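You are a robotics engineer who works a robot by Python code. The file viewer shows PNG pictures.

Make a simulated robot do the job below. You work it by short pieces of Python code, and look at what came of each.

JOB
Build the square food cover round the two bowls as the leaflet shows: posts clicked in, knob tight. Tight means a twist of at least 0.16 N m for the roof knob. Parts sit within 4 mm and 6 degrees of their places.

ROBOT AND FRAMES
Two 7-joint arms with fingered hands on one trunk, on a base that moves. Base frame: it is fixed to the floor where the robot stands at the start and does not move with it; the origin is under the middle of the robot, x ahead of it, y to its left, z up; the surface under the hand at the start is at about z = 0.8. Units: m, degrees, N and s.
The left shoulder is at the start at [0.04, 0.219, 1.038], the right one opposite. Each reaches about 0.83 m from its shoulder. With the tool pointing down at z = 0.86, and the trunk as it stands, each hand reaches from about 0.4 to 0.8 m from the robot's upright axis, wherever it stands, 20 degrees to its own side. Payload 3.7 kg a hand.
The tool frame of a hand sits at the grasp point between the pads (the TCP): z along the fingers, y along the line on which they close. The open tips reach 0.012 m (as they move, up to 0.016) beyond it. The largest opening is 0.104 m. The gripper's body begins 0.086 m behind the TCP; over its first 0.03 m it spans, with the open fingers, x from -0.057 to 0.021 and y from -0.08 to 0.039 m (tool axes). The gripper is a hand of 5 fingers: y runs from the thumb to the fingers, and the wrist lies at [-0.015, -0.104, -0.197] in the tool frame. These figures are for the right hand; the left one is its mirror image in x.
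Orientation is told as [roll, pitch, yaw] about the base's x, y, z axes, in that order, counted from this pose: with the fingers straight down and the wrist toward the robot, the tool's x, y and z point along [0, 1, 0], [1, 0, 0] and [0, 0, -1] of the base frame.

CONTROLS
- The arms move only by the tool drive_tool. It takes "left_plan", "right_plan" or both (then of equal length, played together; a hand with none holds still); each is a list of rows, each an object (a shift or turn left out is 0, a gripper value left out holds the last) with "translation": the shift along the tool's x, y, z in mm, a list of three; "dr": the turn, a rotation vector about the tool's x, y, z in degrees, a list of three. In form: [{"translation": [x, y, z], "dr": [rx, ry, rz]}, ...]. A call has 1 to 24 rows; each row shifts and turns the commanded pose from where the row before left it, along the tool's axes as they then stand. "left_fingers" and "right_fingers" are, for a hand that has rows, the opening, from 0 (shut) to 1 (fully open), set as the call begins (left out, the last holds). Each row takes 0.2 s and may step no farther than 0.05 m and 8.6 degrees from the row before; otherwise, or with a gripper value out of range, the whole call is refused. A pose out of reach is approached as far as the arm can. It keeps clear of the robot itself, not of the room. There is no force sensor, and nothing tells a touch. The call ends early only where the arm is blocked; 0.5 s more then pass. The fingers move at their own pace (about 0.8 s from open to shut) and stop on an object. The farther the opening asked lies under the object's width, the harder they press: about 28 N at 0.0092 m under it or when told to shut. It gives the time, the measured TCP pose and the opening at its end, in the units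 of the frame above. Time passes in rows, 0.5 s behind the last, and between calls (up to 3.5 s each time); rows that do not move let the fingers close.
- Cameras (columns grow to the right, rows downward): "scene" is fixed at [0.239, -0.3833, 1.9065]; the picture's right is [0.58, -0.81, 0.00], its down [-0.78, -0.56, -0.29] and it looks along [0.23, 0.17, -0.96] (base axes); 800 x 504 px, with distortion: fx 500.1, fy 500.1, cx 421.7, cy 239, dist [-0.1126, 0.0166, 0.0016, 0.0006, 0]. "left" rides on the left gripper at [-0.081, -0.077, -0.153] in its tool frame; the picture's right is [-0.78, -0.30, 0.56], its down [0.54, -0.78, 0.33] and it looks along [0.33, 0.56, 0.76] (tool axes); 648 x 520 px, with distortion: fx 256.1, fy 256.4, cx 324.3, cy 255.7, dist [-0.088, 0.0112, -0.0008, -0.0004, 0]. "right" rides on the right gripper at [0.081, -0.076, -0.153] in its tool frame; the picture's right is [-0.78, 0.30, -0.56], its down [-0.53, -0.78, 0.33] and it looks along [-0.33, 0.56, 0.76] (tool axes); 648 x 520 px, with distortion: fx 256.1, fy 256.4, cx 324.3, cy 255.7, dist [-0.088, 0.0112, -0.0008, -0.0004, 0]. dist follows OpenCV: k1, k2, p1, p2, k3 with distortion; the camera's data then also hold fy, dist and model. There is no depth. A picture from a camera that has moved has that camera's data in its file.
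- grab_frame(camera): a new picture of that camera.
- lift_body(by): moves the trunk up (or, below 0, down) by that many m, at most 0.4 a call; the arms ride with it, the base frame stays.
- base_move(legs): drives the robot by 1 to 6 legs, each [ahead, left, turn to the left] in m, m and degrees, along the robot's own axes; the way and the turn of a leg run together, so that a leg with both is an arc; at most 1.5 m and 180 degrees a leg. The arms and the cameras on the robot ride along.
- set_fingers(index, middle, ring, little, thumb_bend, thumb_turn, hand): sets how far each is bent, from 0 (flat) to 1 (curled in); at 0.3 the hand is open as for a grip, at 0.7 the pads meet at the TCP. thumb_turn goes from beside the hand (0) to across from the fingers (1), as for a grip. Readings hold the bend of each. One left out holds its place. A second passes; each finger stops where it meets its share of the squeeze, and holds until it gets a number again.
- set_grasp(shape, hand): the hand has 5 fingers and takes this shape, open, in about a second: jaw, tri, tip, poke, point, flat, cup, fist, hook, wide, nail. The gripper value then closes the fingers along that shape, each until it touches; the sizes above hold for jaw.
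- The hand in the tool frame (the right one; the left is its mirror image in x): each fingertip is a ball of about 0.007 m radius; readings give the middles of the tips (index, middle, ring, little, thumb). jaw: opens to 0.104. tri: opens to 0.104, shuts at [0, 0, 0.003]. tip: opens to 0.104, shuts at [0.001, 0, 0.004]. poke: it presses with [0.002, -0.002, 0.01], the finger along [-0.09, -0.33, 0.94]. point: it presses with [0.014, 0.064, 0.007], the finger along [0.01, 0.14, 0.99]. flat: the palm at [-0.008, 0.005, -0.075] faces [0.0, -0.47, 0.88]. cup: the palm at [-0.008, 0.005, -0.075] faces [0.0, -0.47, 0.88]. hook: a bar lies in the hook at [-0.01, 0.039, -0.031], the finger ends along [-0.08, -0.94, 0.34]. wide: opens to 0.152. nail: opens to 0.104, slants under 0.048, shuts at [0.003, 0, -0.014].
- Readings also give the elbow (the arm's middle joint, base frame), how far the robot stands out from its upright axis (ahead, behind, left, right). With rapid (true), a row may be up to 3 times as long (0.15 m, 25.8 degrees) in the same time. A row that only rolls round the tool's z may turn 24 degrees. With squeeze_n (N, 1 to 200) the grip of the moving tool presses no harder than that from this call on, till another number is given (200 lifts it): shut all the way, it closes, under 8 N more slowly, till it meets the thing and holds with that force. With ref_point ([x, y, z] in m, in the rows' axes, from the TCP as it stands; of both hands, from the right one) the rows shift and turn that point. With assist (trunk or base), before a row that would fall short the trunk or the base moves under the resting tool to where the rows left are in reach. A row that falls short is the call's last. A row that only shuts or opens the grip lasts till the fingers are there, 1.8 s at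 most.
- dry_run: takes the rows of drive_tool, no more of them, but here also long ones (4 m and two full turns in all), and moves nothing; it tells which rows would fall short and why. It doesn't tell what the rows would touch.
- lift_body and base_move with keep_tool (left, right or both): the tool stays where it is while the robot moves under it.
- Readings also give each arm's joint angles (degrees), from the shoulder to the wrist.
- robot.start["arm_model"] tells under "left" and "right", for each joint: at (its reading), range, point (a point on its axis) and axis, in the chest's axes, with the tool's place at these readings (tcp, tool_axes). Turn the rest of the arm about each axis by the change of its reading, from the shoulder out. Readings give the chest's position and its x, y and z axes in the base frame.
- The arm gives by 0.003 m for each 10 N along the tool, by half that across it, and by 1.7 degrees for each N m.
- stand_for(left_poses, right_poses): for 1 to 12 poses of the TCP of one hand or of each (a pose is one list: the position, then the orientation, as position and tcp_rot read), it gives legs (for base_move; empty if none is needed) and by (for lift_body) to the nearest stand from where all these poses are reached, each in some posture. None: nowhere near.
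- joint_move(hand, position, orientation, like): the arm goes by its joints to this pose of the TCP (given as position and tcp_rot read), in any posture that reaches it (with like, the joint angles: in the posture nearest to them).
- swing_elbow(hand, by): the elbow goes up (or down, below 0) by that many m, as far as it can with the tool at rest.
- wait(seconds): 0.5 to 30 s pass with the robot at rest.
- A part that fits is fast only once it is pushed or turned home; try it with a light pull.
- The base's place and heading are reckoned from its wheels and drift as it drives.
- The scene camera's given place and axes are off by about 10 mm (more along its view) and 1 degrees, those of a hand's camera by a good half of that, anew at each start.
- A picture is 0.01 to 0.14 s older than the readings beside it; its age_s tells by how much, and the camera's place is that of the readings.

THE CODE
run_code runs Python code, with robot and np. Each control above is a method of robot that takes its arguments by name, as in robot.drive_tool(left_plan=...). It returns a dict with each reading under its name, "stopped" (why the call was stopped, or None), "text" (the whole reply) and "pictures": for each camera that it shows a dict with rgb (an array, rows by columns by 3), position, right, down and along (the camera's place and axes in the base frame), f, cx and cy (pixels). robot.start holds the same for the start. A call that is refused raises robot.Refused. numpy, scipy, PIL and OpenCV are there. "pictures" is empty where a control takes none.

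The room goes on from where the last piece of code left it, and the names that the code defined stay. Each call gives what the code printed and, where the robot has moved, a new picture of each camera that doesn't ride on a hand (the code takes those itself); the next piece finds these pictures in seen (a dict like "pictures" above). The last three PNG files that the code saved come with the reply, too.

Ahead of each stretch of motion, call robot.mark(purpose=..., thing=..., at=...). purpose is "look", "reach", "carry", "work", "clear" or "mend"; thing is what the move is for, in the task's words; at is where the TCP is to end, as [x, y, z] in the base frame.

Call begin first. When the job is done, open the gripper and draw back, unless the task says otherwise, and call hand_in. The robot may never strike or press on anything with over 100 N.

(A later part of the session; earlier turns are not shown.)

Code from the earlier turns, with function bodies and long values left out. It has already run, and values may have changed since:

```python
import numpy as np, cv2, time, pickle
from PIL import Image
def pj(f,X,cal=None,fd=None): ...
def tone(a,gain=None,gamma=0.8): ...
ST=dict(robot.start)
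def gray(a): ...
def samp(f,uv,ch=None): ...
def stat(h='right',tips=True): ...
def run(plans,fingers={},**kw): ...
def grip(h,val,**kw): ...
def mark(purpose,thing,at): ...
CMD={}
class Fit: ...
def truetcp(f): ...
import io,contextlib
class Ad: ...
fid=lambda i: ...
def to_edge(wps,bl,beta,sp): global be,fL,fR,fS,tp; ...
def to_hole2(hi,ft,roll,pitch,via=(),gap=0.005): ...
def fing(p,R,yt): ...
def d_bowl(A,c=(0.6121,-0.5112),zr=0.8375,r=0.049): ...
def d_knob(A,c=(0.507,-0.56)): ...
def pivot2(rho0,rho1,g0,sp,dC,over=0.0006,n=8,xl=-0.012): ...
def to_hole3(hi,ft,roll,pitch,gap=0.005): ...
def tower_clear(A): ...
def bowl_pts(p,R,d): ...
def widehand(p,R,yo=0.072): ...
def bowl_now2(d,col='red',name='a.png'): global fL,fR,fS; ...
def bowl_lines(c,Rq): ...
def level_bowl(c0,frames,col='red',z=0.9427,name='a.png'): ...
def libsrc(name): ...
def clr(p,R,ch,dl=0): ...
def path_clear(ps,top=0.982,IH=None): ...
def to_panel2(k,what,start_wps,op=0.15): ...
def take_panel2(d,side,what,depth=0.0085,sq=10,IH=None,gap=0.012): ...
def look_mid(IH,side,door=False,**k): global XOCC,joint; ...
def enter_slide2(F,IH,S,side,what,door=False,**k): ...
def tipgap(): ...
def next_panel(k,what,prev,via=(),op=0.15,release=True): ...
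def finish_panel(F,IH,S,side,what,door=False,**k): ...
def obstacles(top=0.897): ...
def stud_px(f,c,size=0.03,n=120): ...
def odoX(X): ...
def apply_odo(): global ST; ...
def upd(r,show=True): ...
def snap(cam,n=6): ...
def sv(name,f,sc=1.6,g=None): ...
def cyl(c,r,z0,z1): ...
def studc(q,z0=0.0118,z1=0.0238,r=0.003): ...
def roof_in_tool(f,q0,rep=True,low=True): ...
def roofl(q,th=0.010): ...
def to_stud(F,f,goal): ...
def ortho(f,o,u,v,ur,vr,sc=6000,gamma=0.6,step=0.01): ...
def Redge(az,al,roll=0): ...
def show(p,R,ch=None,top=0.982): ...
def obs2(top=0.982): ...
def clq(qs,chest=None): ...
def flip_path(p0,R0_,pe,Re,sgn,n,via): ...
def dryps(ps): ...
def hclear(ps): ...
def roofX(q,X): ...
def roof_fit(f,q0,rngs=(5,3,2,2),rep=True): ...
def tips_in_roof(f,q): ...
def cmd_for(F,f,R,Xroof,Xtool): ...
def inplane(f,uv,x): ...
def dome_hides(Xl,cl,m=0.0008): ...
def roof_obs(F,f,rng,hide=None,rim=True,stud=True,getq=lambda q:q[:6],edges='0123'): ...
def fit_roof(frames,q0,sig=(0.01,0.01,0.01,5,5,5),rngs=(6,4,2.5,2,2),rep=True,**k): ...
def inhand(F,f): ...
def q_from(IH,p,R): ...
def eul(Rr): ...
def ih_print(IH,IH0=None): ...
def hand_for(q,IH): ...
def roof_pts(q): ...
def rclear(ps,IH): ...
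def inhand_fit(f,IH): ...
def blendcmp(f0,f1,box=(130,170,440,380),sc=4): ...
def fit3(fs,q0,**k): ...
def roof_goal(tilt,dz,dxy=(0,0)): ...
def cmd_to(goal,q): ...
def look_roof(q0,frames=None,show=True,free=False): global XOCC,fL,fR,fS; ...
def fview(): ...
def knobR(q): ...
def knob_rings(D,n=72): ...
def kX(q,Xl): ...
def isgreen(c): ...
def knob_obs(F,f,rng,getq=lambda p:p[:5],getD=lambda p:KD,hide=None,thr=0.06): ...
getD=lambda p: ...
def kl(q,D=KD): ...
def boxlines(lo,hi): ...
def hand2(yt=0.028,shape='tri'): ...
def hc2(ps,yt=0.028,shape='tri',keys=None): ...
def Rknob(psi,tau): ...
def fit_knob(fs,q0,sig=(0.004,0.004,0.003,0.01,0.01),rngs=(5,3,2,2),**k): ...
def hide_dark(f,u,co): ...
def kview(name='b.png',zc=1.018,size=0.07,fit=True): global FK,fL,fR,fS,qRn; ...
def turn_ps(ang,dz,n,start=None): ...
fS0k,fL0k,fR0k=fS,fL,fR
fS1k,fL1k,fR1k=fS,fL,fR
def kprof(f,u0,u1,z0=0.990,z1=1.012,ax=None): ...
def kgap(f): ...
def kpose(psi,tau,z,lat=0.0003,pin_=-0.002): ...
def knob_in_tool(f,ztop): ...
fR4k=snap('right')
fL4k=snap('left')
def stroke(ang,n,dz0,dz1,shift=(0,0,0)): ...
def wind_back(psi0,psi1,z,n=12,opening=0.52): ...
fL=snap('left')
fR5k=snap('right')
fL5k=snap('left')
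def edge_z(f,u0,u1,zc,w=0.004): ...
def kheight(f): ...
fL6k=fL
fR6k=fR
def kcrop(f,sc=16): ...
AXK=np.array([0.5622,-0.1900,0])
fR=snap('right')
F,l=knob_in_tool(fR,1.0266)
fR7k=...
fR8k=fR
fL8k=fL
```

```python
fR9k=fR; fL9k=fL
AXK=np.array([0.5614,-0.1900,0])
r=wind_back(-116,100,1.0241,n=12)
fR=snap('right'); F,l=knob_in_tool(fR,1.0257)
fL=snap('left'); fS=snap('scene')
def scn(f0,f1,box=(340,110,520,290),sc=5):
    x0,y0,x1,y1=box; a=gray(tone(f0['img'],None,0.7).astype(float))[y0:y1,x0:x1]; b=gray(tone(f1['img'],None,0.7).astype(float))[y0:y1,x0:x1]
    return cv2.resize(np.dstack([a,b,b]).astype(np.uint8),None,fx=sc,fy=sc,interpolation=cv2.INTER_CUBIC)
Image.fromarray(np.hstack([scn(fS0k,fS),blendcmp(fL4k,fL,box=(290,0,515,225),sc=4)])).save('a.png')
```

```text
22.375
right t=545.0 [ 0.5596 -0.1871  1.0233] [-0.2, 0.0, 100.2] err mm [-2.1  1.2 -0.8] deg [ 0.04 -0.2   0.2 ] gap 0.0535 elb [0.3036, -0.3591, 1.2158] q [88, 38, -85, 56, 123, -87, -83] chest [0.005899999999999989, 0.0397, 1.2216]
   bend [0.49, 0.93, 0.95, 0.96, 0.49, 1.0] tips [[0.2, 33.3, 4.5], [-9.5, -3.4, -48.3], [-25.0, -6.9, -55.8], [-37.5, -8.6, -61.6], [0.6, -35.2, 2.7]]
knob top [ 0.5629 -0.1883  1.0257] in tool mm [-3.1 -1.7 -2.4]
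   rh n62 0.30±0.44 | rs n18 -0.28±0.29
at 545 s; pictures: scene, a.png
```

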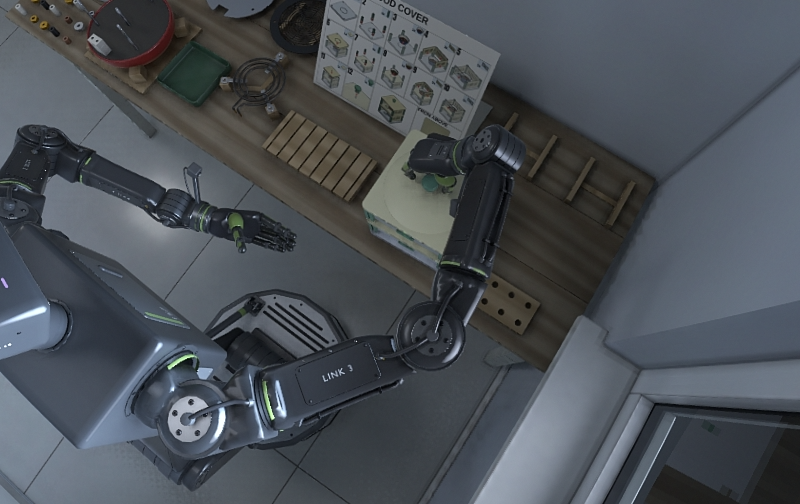

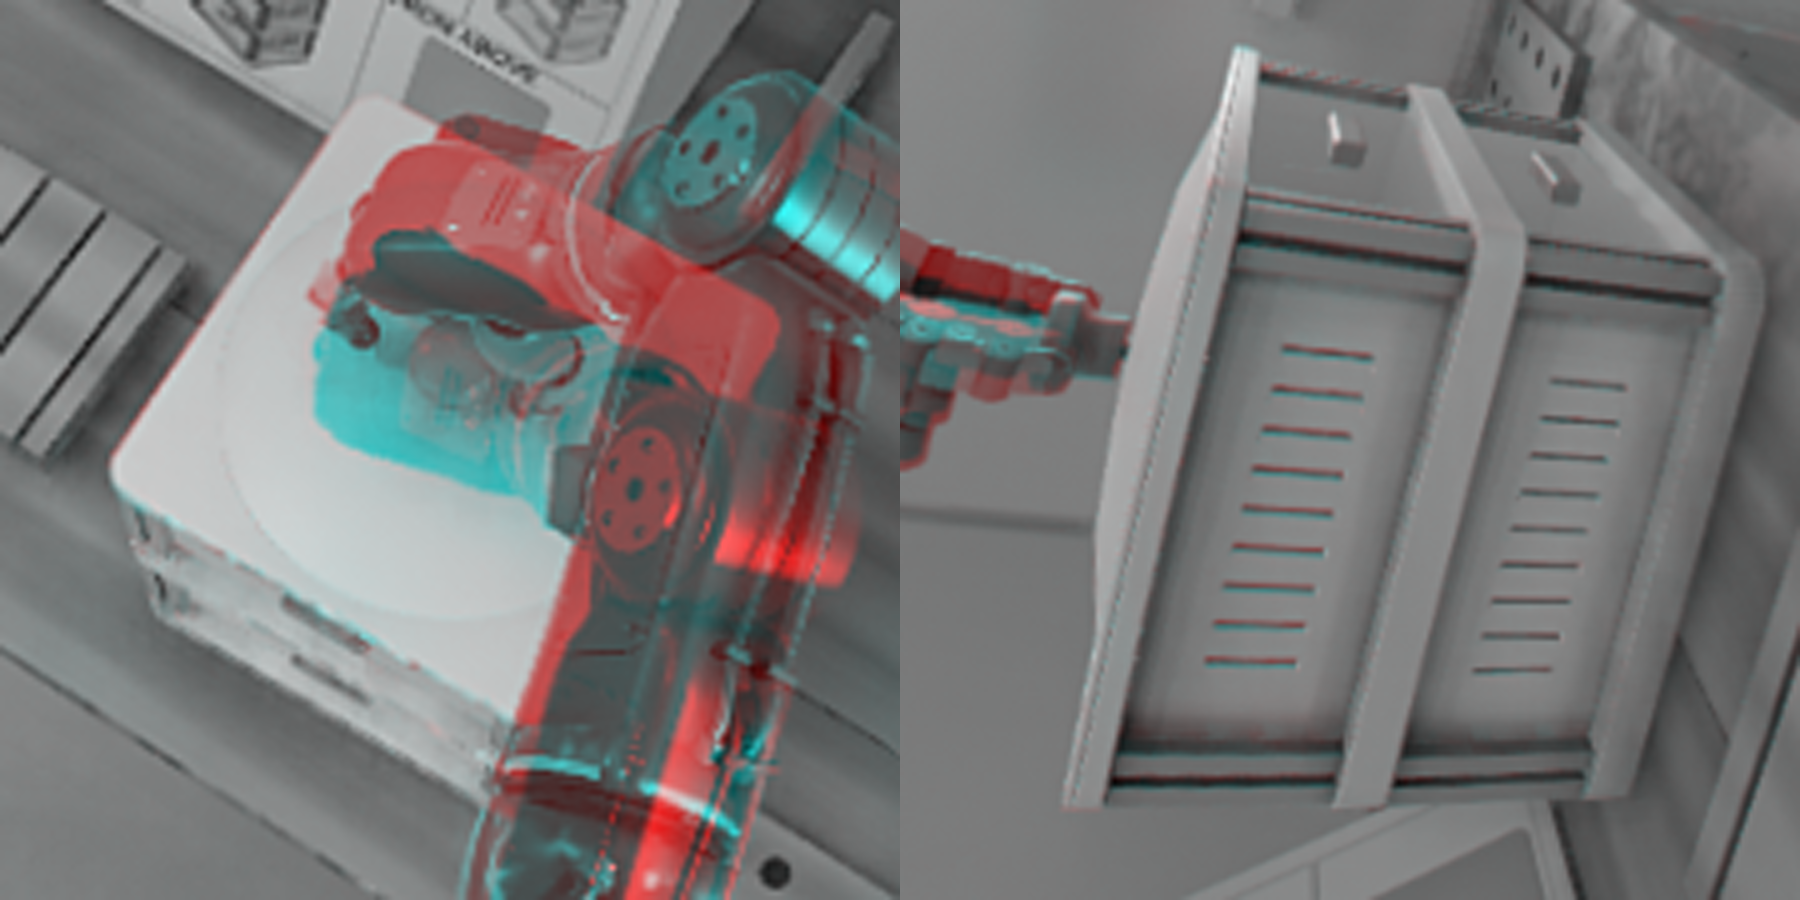

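```python
AXK=np.array([0.5629,-0.1897,0])
p,R=kpose(100,0,1.0243,lat=0.0004,pin_=-0.0016)
r=run({'right':[(p,R)]},{'right':0.42}); stat('right')
fR=snap('right'); F,l=knob_in_tool(fR,1.0257)
```

```text
right t=545.7 [ 0.5619 -0.1892  1.0237] [-0.1, 0.1, 100.1] err mm [-1.1 -1.1 -0.6] deg [-0.08 -0.12  0.1 ] gap 0.0447 elb [0.305, -0.3583, 1.2125] q [88, 38, -85, 55, 123, -87, -83] chest [0.005700000000000011, 0.0395, 1.2216]
   bend [0.54, 0.94, 0.95, 0.96, 0.53, 1.0] tips [[1.2, 28.0, 3.9], [-9.5, -3.4, -48.3], [-25.0, -6.9, -55.8], [-36.4, -7.9, -61.6], [0.0, -28.5, 3.3]]
knob top [ 0.564  -0.1897  1.0257] in tool mm [-2.  -0.9 -2. ]
   rh n58 0.32±0.44 | rs n18 -0.10±0.18
at 546 s; pictures: scene
```

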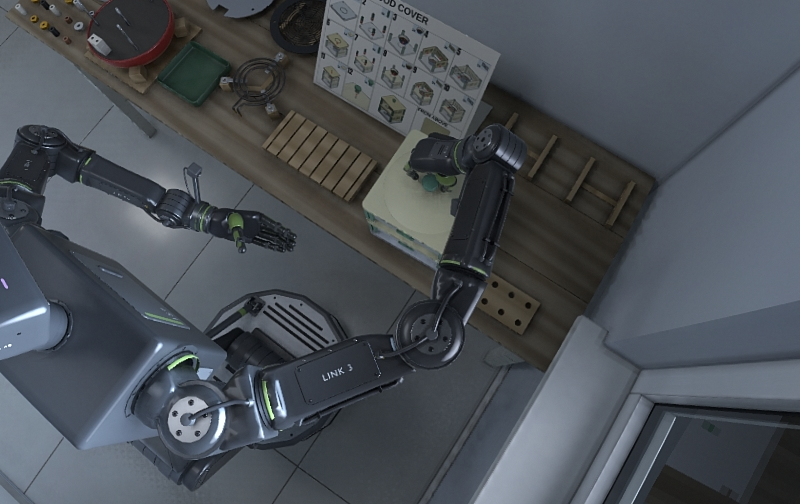

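```python
def kphase(f,show=False):
    """phase of the 12-sided head in the tool frame, from its far top edge"""
    g=dict(f); 
    with contextlib.redirect_stdout(io.StringIO()):
        tp,tR=truetcp(f); F=Fit(np.r_[tp[:2],tp[2]+0.0015,0,0],(0.004,0.004,0.00005,0.01,0.01))
        for rg in (5,3,2,2): F.o=[]; knob_obs(F,f,rg); F.solve()
    c=F.q[:3]-[0,0,0.0008]; th=np.radians(np.arange(140,300,1.0)); rr=np.arange(0.0125,0.0215,0.00005)
    D=np.cos(th)[:,None]*tR[:,0]+np.sin(th)[:,None]*tR[:,1]; D[:,2]=0
    Pw=c+D[:,None]*rr[None,:,None]; C=samp(f,pj(f,Pw.reshape(-1,3)).reshape(len(th),len(rr),2)).astype(float); L_=(C/255)**2.2
    a_=L_[:,30:45].mean(1); b_=L_[:,-40:-25].mean(1); t=((L_-b_[:,None])*(a_-b_)[:,None]).sum(-1)/((a_-b_)**2).sum(-1)[:,None]
    r_=rr[45]+np.clip(t[:,45:-40],-0.1,1.1).sum(1)*0.00005
    ok=(gray(C[:,-30])>gray(C[:,35])+12)&(C[:,-30,1]-C[:,-30,2]<25)&(np.degrees(th)>150)&(np.degrees(th)<262)
    A=np.c_[np.ones_like(th),np.cos(th),np.sin(th),np.cos(2*th),np.sin(2*th),np.cos(12*th),np.sin(12*th)]
    s=np.linalg.lstsq(A[ok],r_[ok]*1000,rcond=None)[0]; res=r_*1000-A[:,:5]@s[:5]
    ph=np.degrees(np.arctan2(s[6],s[5]))/12%30
    if show: return ph,np.hypot(s[5],s[6]),ok,res,C
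    return round(ph,1),round(np.hypot(s[5],s[6]),3),int(ok.sum()),round(float(np.std((r_*1000-A@s)[ok])),3),(tR.T@(F.q[:3]-tp)*1000).round(1).tolist()
for nm_,f in (('4',fR4k),('5',fR5k),('6',fR6k),('7',fR7k),('8',fR8k),('9',fR9k),('now',fR)): print(nm_,kphase(f))
ims=[np.clip(kphase(f,True)[4].transpose(1,0,2)[::-1],0,255).astype(np.uint8) for f in (fR7k,fR8k,fR9k,fR)]
Image.fromarray(cv2.resize(tone(np.vstack(ims).astype(float),None,0.8),None,fx=6,fy=1.4)).save('a.png')
```

```text
4 (np.float64(9.5), np.float64(0.132), 79, 0.145, [-0.8, -1.8, -1.5])
5 (np.float64(1.9), np.float64(0.268), 84, 0.176, [0.3, -0.7, -1.5])
6 (np.float64(27.8), np.float64(0.179), 71, 0.045, [-1.6, -0.4, -1.5])
7 (np.float64(19.3), np.float64(0.108), 77, 0.163, [0.8, -2.0, -1.5])
8 (np.float64(17.0), np.float64(0.09), 72, 0.134, [-1.0, -2.6, -1.5])
9 (np.float64(16.8), np.float64(0.18), 71, 0.069, [1.0, -2.3, -1.5])
now (np.float64(23.8), np.float64(0.168), 111, 0.101, [-2.3, -0.7, -1.5])
at 546 s; pictures: a.png
```

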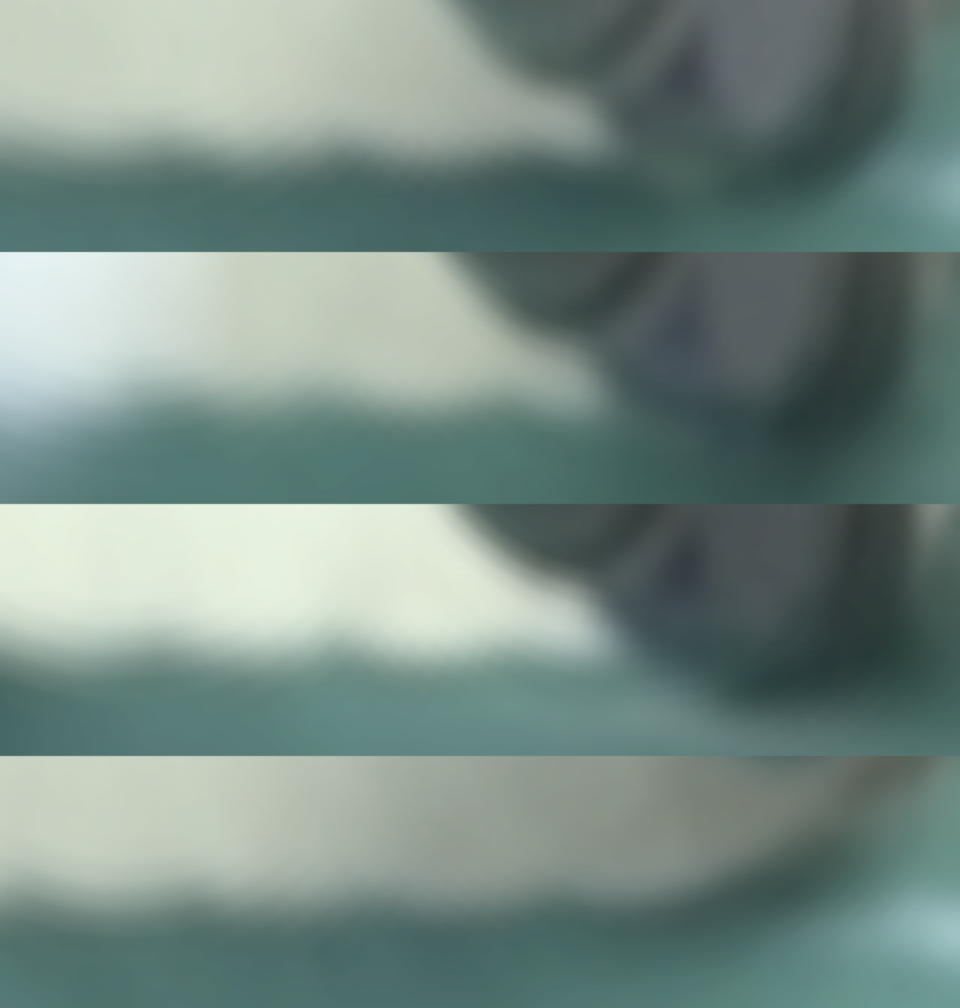

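```python
pc_,Rc_=CMD['right']; AXK=np.array([0.5632,-0.1897,0])
mark('work','knob',kpose(-40,0,1.0225)[0])
r=run({'right':[(pc_+[0.0009,0.0003,0],Rc_)]},{'right':0.0},squeeze_n=12) 
stat('right')
if ST['right_finger_gap']>0.033: grip('right',0.0,squeeze_n=12); stat('right')
fRT0=snap('right',8); fLT0=snap('left'); print(kphase(fRT0))
r=stroke(-80,8,-0.0014,-0.0003)
fR=snap('right',8); fL=snap('left'); print(kphase(fR))
Image.fromarray(np.hstack([blendcmp(fRT0,fR,box=(240,240,400,380),sc=6),blendcmp(fLT0,fL,box=(290,10,530,220),sc=4)])).save('a.png')
Image.fromarray(np.hstack([kcrop(f) for f in (fL9k,fL)])).save('b.png')
```

```text
right t=547.5 [ 0.5623 -0.1877  1.0261] [-0.1, 0.1, 100.0] err mm [-1.6  0.1  1.8] deg [-0.08 -0.12  0.  ] gap 0.0272 elb [0.3092, -0.3553, 1.2153] q [88, 38, -85, 55, 123, -87, -83] chest [0.005500000000000005, 0.0393, 1.2216]
   bend [0.61, 0.99, 1.0, 1.0, 0.59, 1.0] tips [[-0.1, 19.4, 4.0], [-8.1, -3.3, -55.9], [-25.4, -8.0, -62.4], [-36.8, -7.4, -68.4], [0.0, -22.6, 3.1]]
(np.float64(21.9), np.float64(0.124), 69, 0.054, [0.6, -2.2, -1.5])
right t=549.6 [ 0.5641 -0.1875  1.0251] [-0.1, -0.3, 20.2] err mm [-1.1  2.6  2.5] deg [ 0.01 -0.32  0.2 ] gap 0.0279 elb [0.24, -0.4264, 1.2544] q [100, 54, -104, 98, 77, -50, 31] chest [0.004299999999999998, 0.038, 1.222]
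   bend [0.6, 1.0, 1.0, 1.0, 0.59, 1.0] tips [[-0.1, 19.4, 4.0], [-8.0, -2.2, -59.3], [-25.4, -3.4, -66.7], [-36.5, -6.4, -71.1], [0.3, -21.8, 2.7]]
(np.float64(17.6), np.float64(0.297), 61, 0.048, [-1.5, -2.4, -1.5])
at 550 s; pictures: scene, a.png, b.png
```

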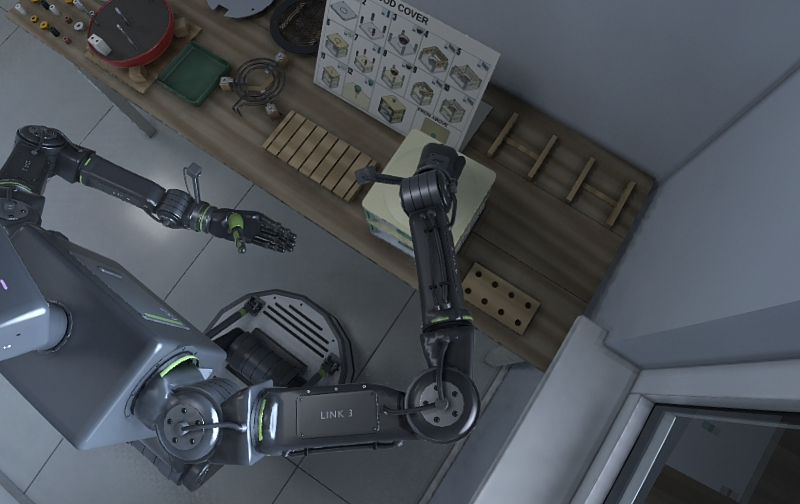

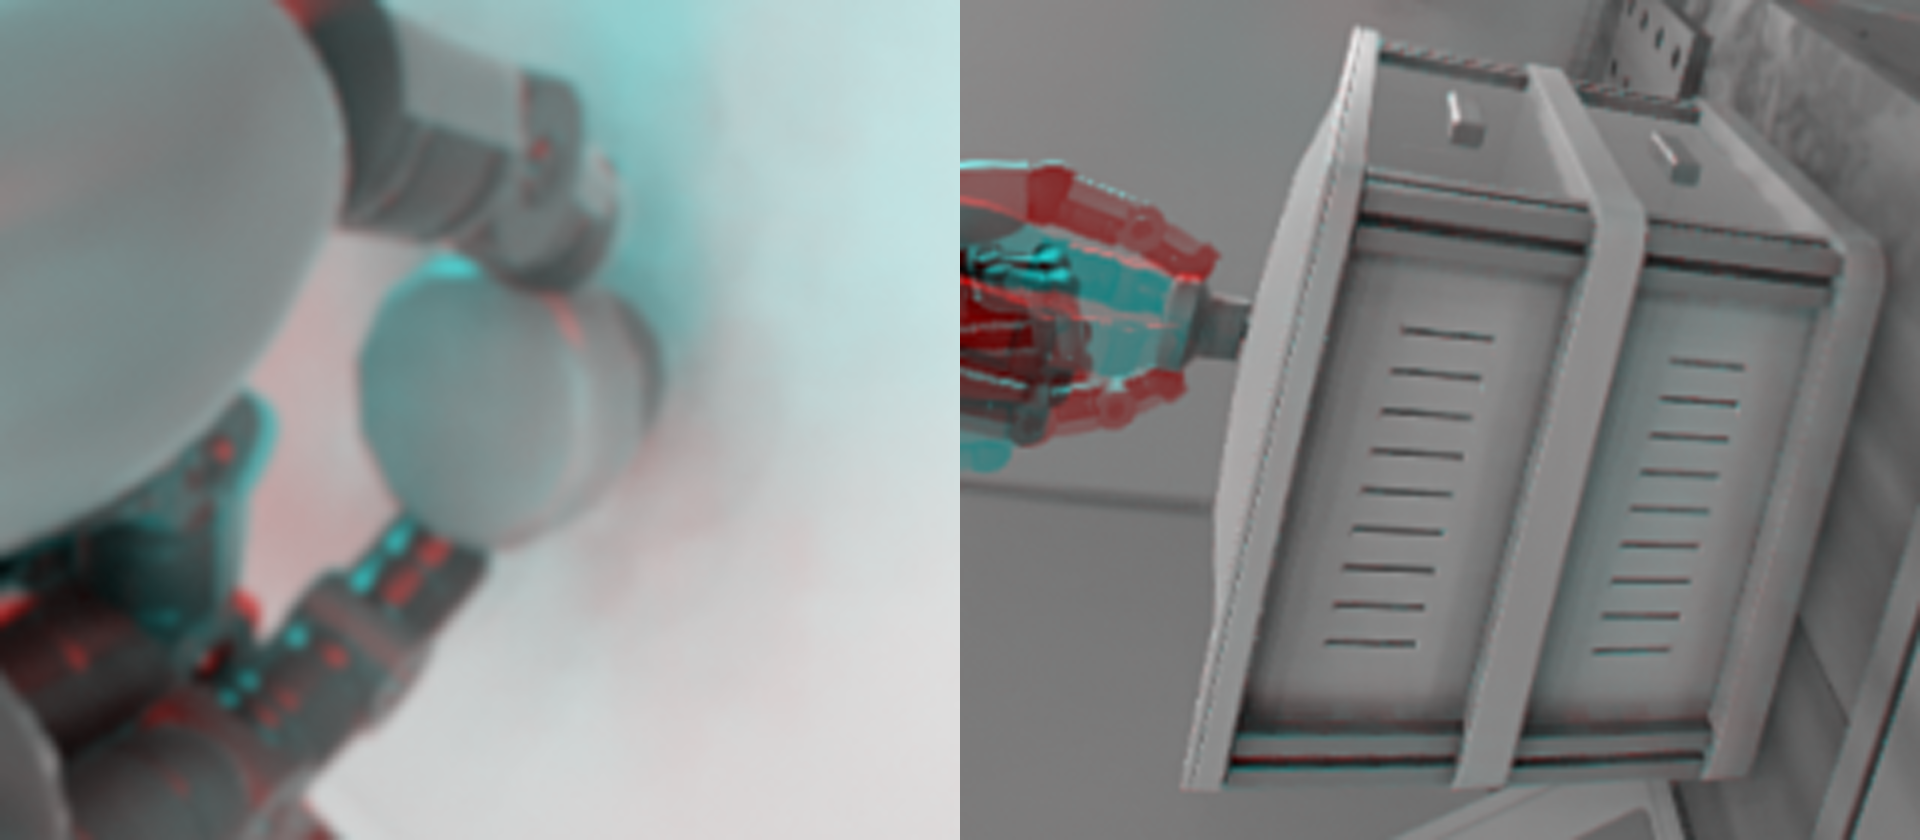

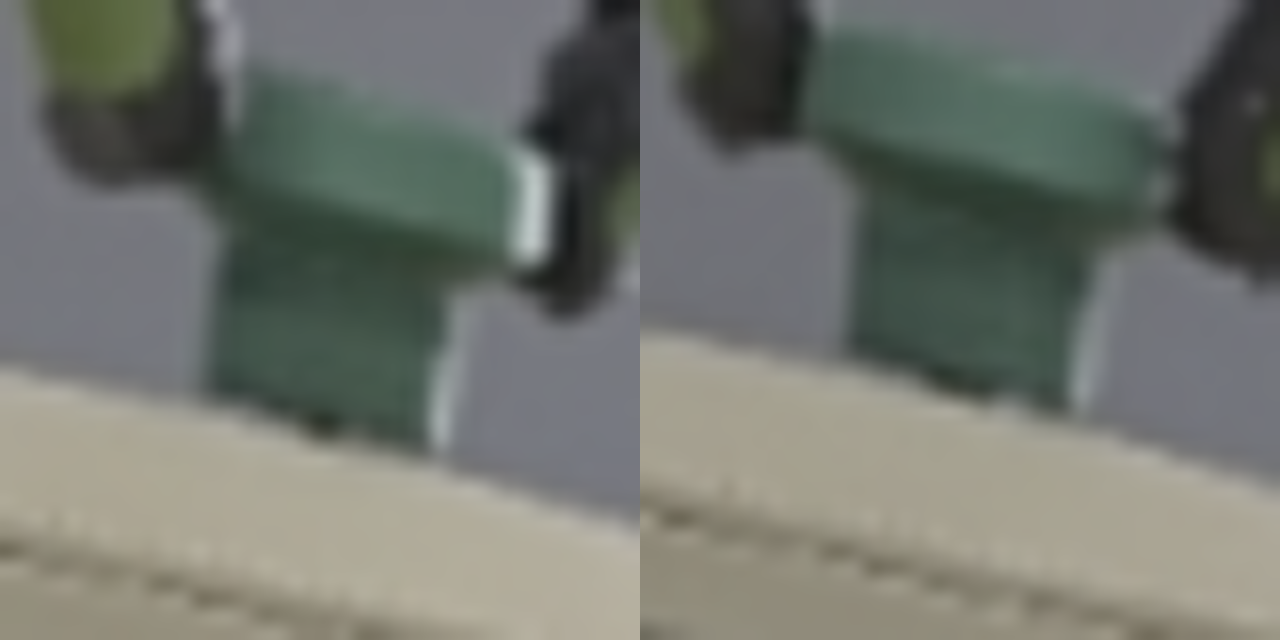

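```python
fRT1=fR; fLT1=fL
r=stroke(-40,5,0.0,-0.0002)
fR=snap('right',8); fL=snap('left'); print(kphase(fR))
Image.fromarray(np.hstack([blendcmp(fRT1,fR,box=(240,240,400,380),sc=6),blendcmp(fLT0,fL,box=(290,10,530,220),sc=4)])).save('a.png')
Image.fromarray(np.hstack([kcrop(f) for f in (fLT1,fL)])).save('b.png')
```

```text
right t=551.2 [ 0.5631 -0.1899  1.0259] [-0.1, -0.5, -20.1] err mm [-1.4  1.4  3.5] deg [-0.27 -0.44 -0.1 ] gap 0.028 elb [0.2755, -0.394, 1.2613] q [101, 46, -105, 102, 58, -74, 83] chest [0.005700000000000011, 0.0389, 1.2239]
   bend [0.6, 1.0, 1.0, 1.0, 0.59, 1.0] tips [[-0.1, 19.4, 4.0], [-8.0, -2.2, -59.3], [-25.4, -3.4, -66.7], [-36.5, -6.4, -71.1], [0.3, -21.8, 2.7]]
(np.float64(15.5), np.float64(0.161), 46, 0.036, [0.2, -1.4, -1.5])
at 551 s; pictures: scene, a.png, b.png
```

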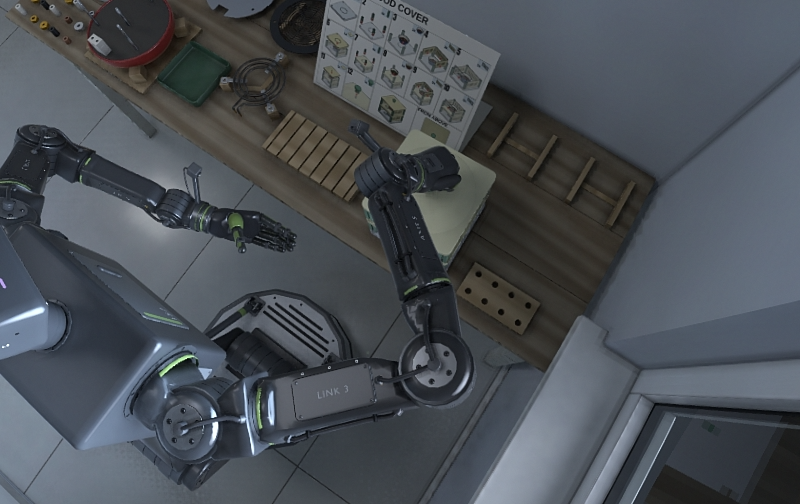

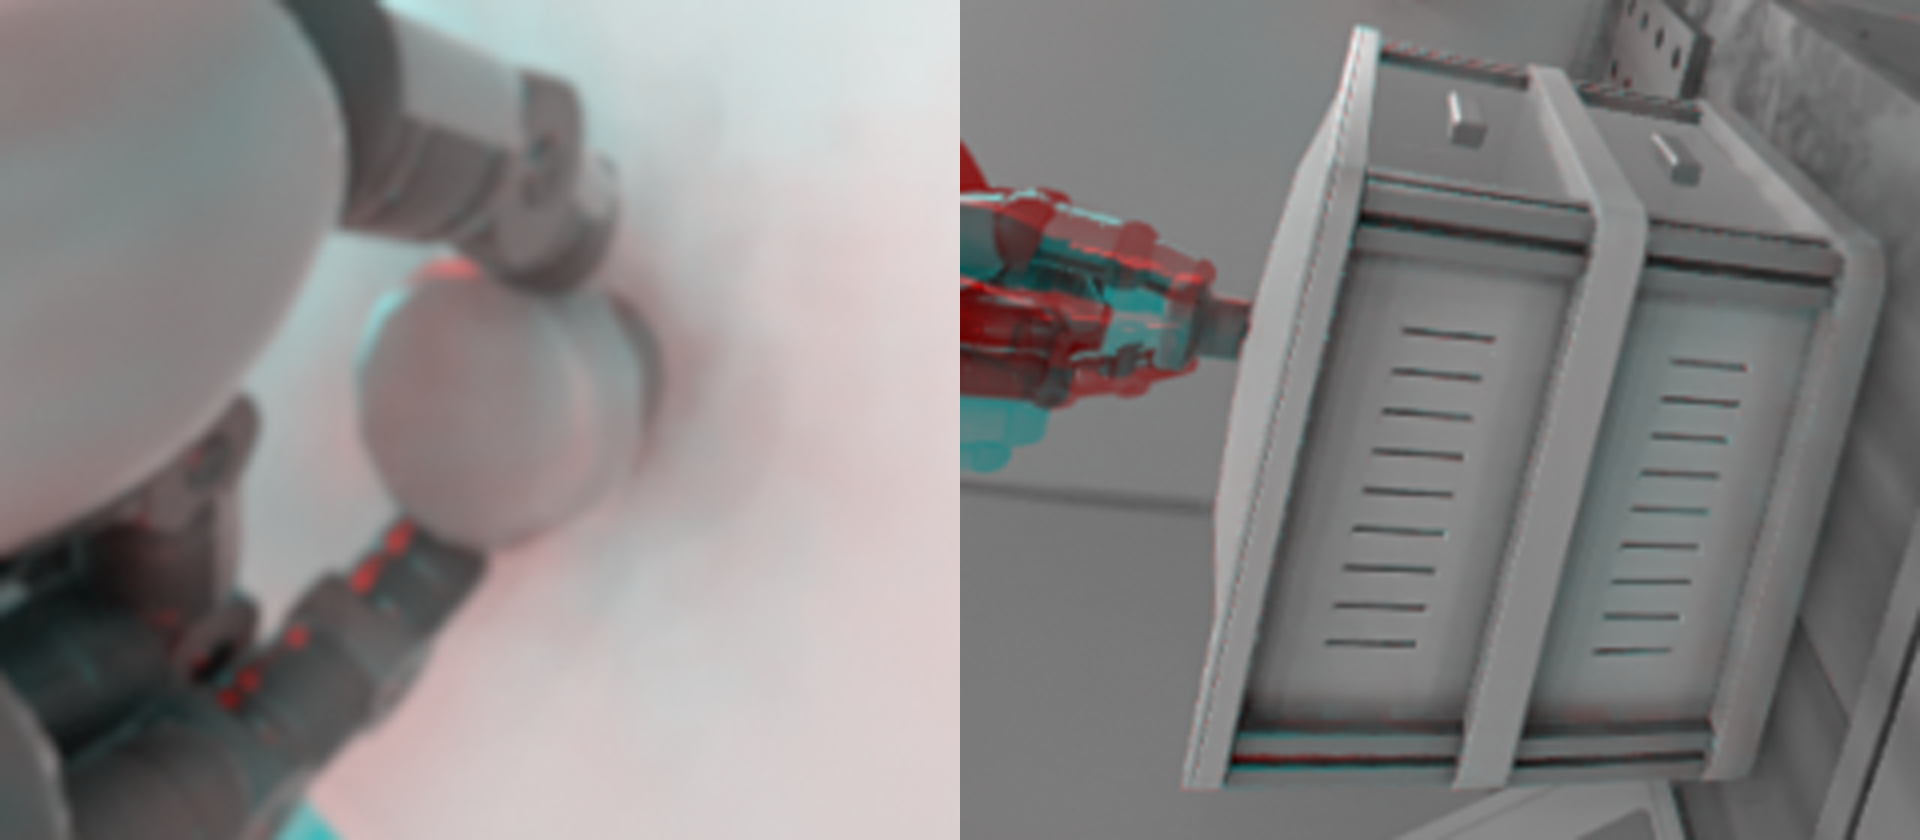

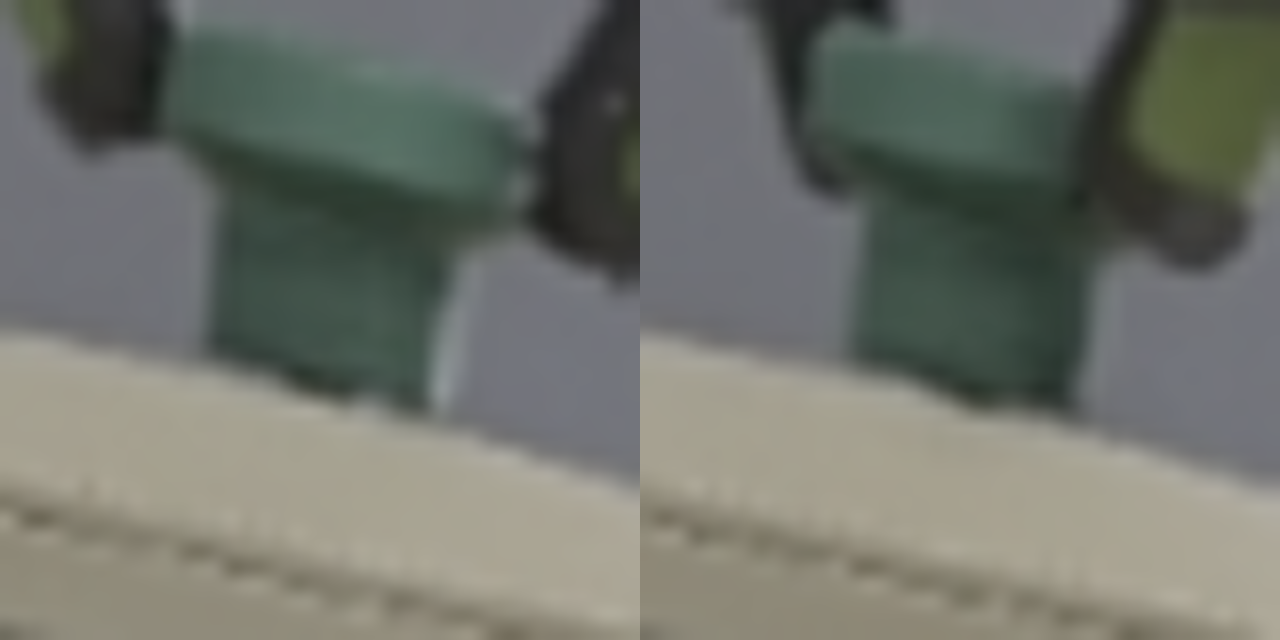

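```python
fRT2=fR; fLT2=fL
r=stroke(-45,6,0.0,0.0,shift=(-0.0003,0.0002,0))
fR=snap('right',8); fL=snap('left'); print(kphase(fR))
Image.fromarray(np.hstack([blendcmp(fRT2,fR,box=(240,240,400,380),sc=6),blendcmp(fLT0,fL,box=(290,10,530,220),sc=4)])).save('a.png')
Image.fromarray(np.hstack([kcrop(f) for f in (fLT2,fL)])).save('b.png')
```

```text
right t=552.7 [ 0.5611 -0.1908  1.0246] [0.2, -0.3, -65.1] err mm [-1.6  0.8  2.2] deg [-0.19 -0.31 -0.1 ] gap 0.028 elb [0.3198, -0.3298, 1.2635] q [99, 32, -104, 89, 66, -100, 120] chest [0.005599999999999994, 0.0398, 1.2246]
   bend [0.6, 1.0, 1.0, 1.0, 0.59, 1.0] tips [[-0.1, 19.4, 4.0], [-8.0, -2.2, -59.3], [-25.4, -3.4, -66.7], [-36.5, -6.4, -71.1], [0.3, -21.8, 2.7]]
(np.float64(21.1), np.float64(0.13), 70, 0.095, [1.0, -2.2, -1.5])
at 553 s; pictures: scene, a.png, b.png
```

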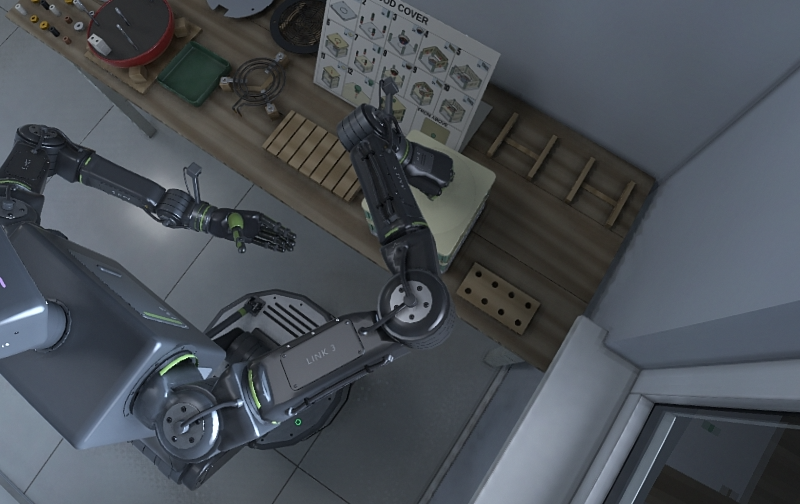

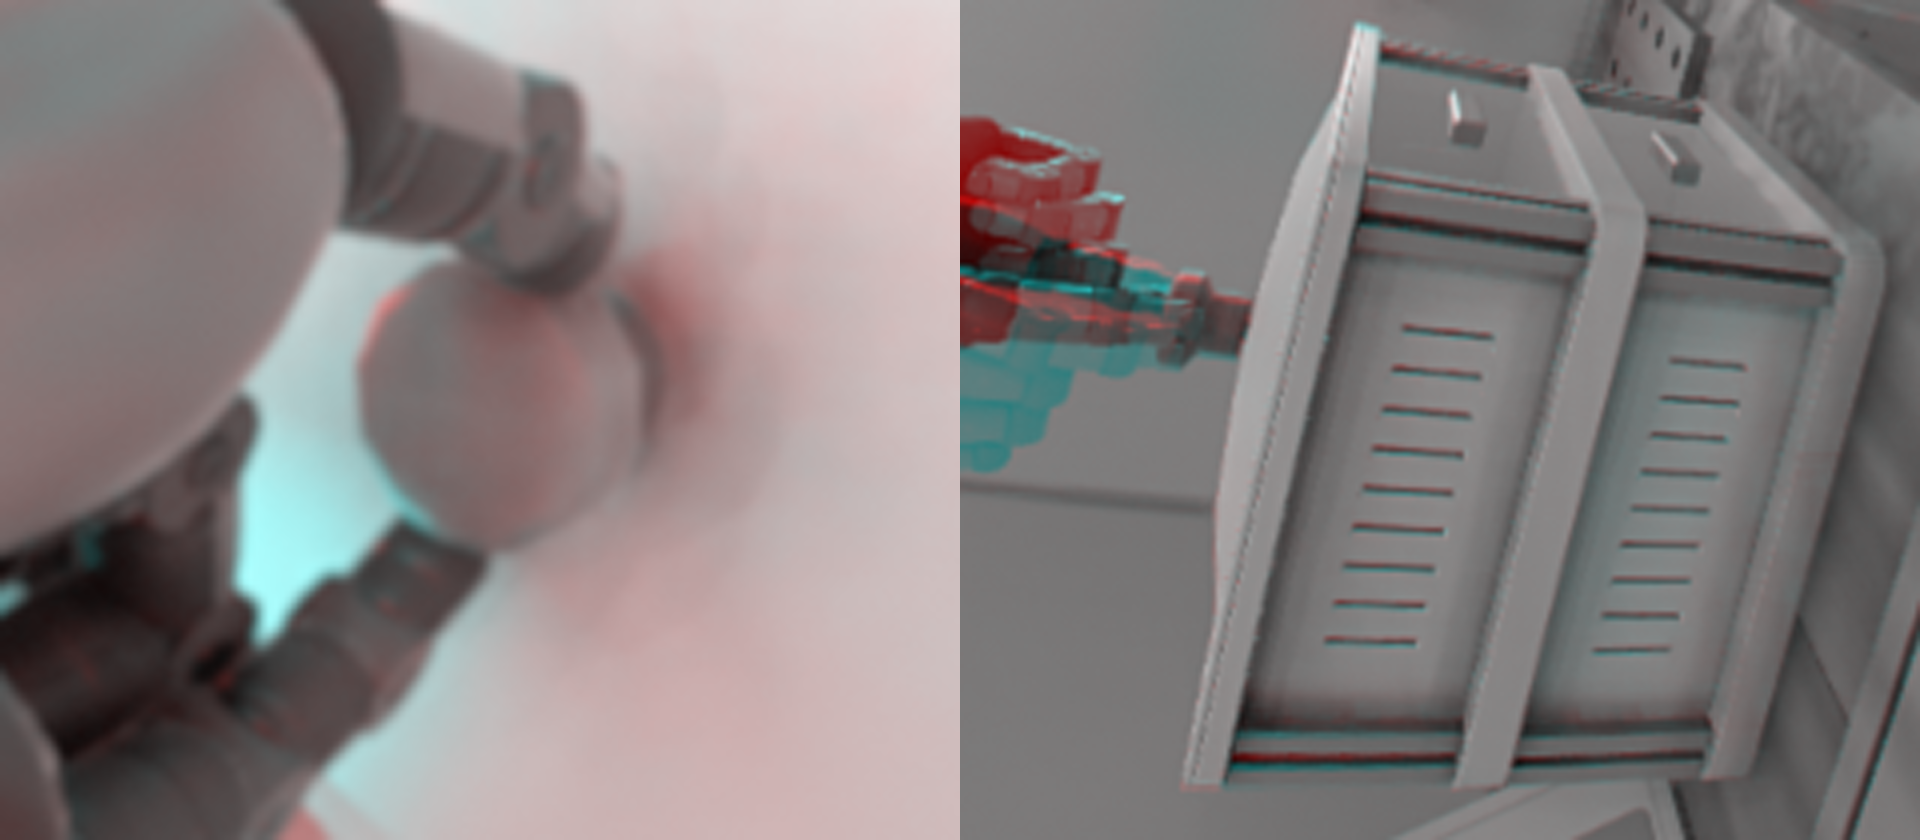

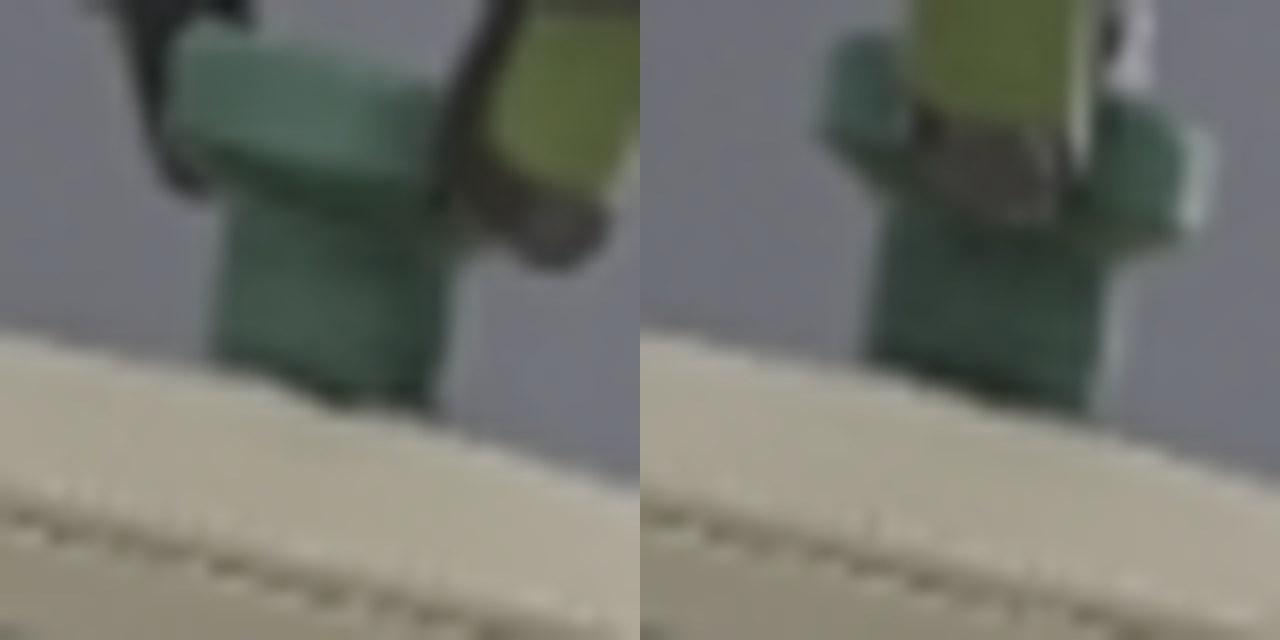

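```python
fRT3=fR; fLT3=fL
r=stroke(-48,6,0.0,0.0,shift=(0.0004,0.0,0))
fR=snap('right',8); fL=snap('left'); print(kphase(fR))
Image.fromarray(np.hstack([blendcmp(fRT3,fR,box=(240,240,400,380),sc=6),blendcmp(fLT0,fL,box=(290,10,530,220),sc=4)])).save('a.png')
Image.fromarray(np.hstack([kcrop(f) for f in (fL9k,fL)])).save('b.png')
```

```text
right t=554.2 [ 0.5612 -0.1885  1.0251] [0.2, -0.4, -112.9] err mm [-0.7  2.1  2.7] deg [-0.45 -0.03  0.1 ] gap 0.028 elb [0.3472, -0.24999999999999997, 1.2812] q [102, 16, -115, 60, 93, -111, 150] chest [0.006000000000000005, 0.0393, 1.2227]
   bend [0.6, 1.0, 1.0, 1.0, 0.59, 1.0] tips [[-0.1, 19.4, 4.0], [-8.0, -2.2, -59.3], [-25.4, -3.4, -66.7], [-36.5, -6.4, -71.1], [0.3, -21.8, 2.7]]
(np.float64(20.1), np.float64(0.16), 66, 0.041, [0.5, -0.6, -1.5])
at 554 s; pictures: scene, a.png, b.png
```

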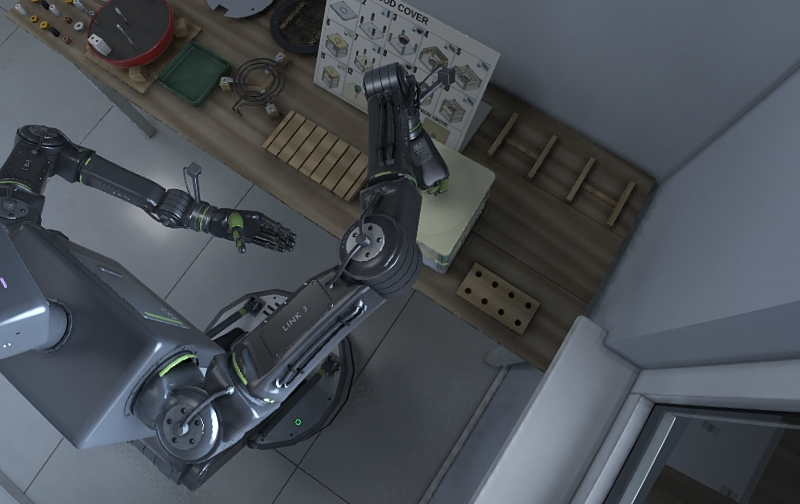

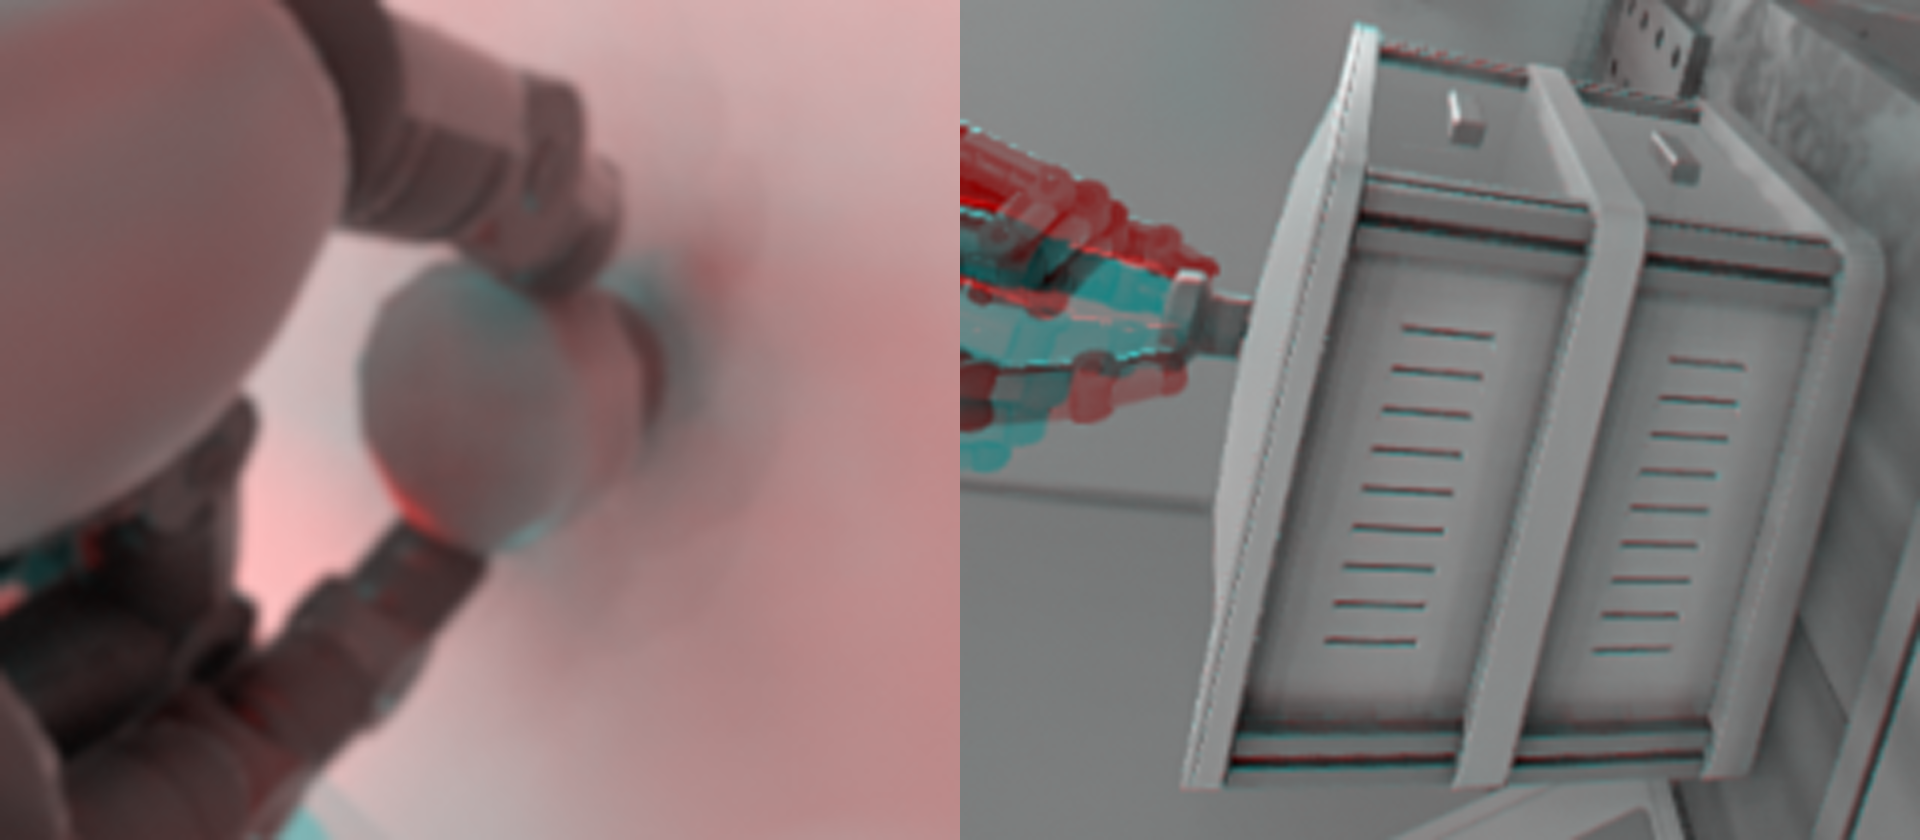

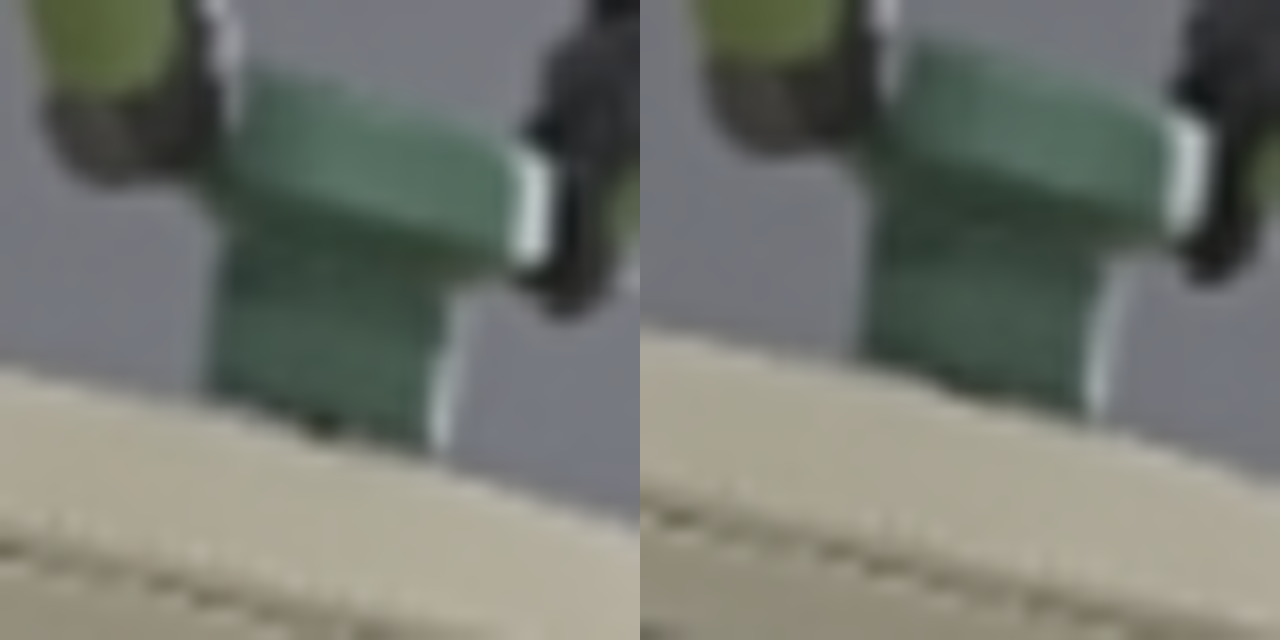

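```python
fRT4=fR; fLT4=fL
AXK=np.array([0.5634,-0.1896,0])
r=wind_back(-113,100,1.0238,n=12,opening=0.50)
fR=snap('right'); F,l=knob_in_tool(fR,ST['right_position'][2]+0.0015); print(kphase(fR))
```

```text
22.0642
right t=558.5 [ 0.5624 -0.1866  1.0256] [-0.1, -0.1, 100.1] err mm [-1.3  1.3  1.8] deg [ 0.12 -0.08  0.1 ] gap 0.0515 elb [0.3094, -0.3564, 1.2151] q [89, 38, -86, 55, 124, -86, -83] chest [0.005700000000000011, 0.0383, 1.2217]
   bend [0.5, 0.93, 0.95, 0.96, 0.5, 1.0] tips [[-0.3, 32.9, 4.1], [-8.6, -4.4, -46.7], [-25.3, -6.8, -54.8], [-37.7, -8.0, -62.2], [-0.2, -33.3, 3.3]]
knob top [ 0.5618 -0.1886  1.0271] in tool mm [ 1.  -1.9 -1.5]
   rh n56 0.39±0.42 | rs n17 0.06±0.30
(np.float64(23.1), np.float64(0.173), 104, 0.077, [1.0, -1.9, -1.5])
at 559 s; pictures: scene
```

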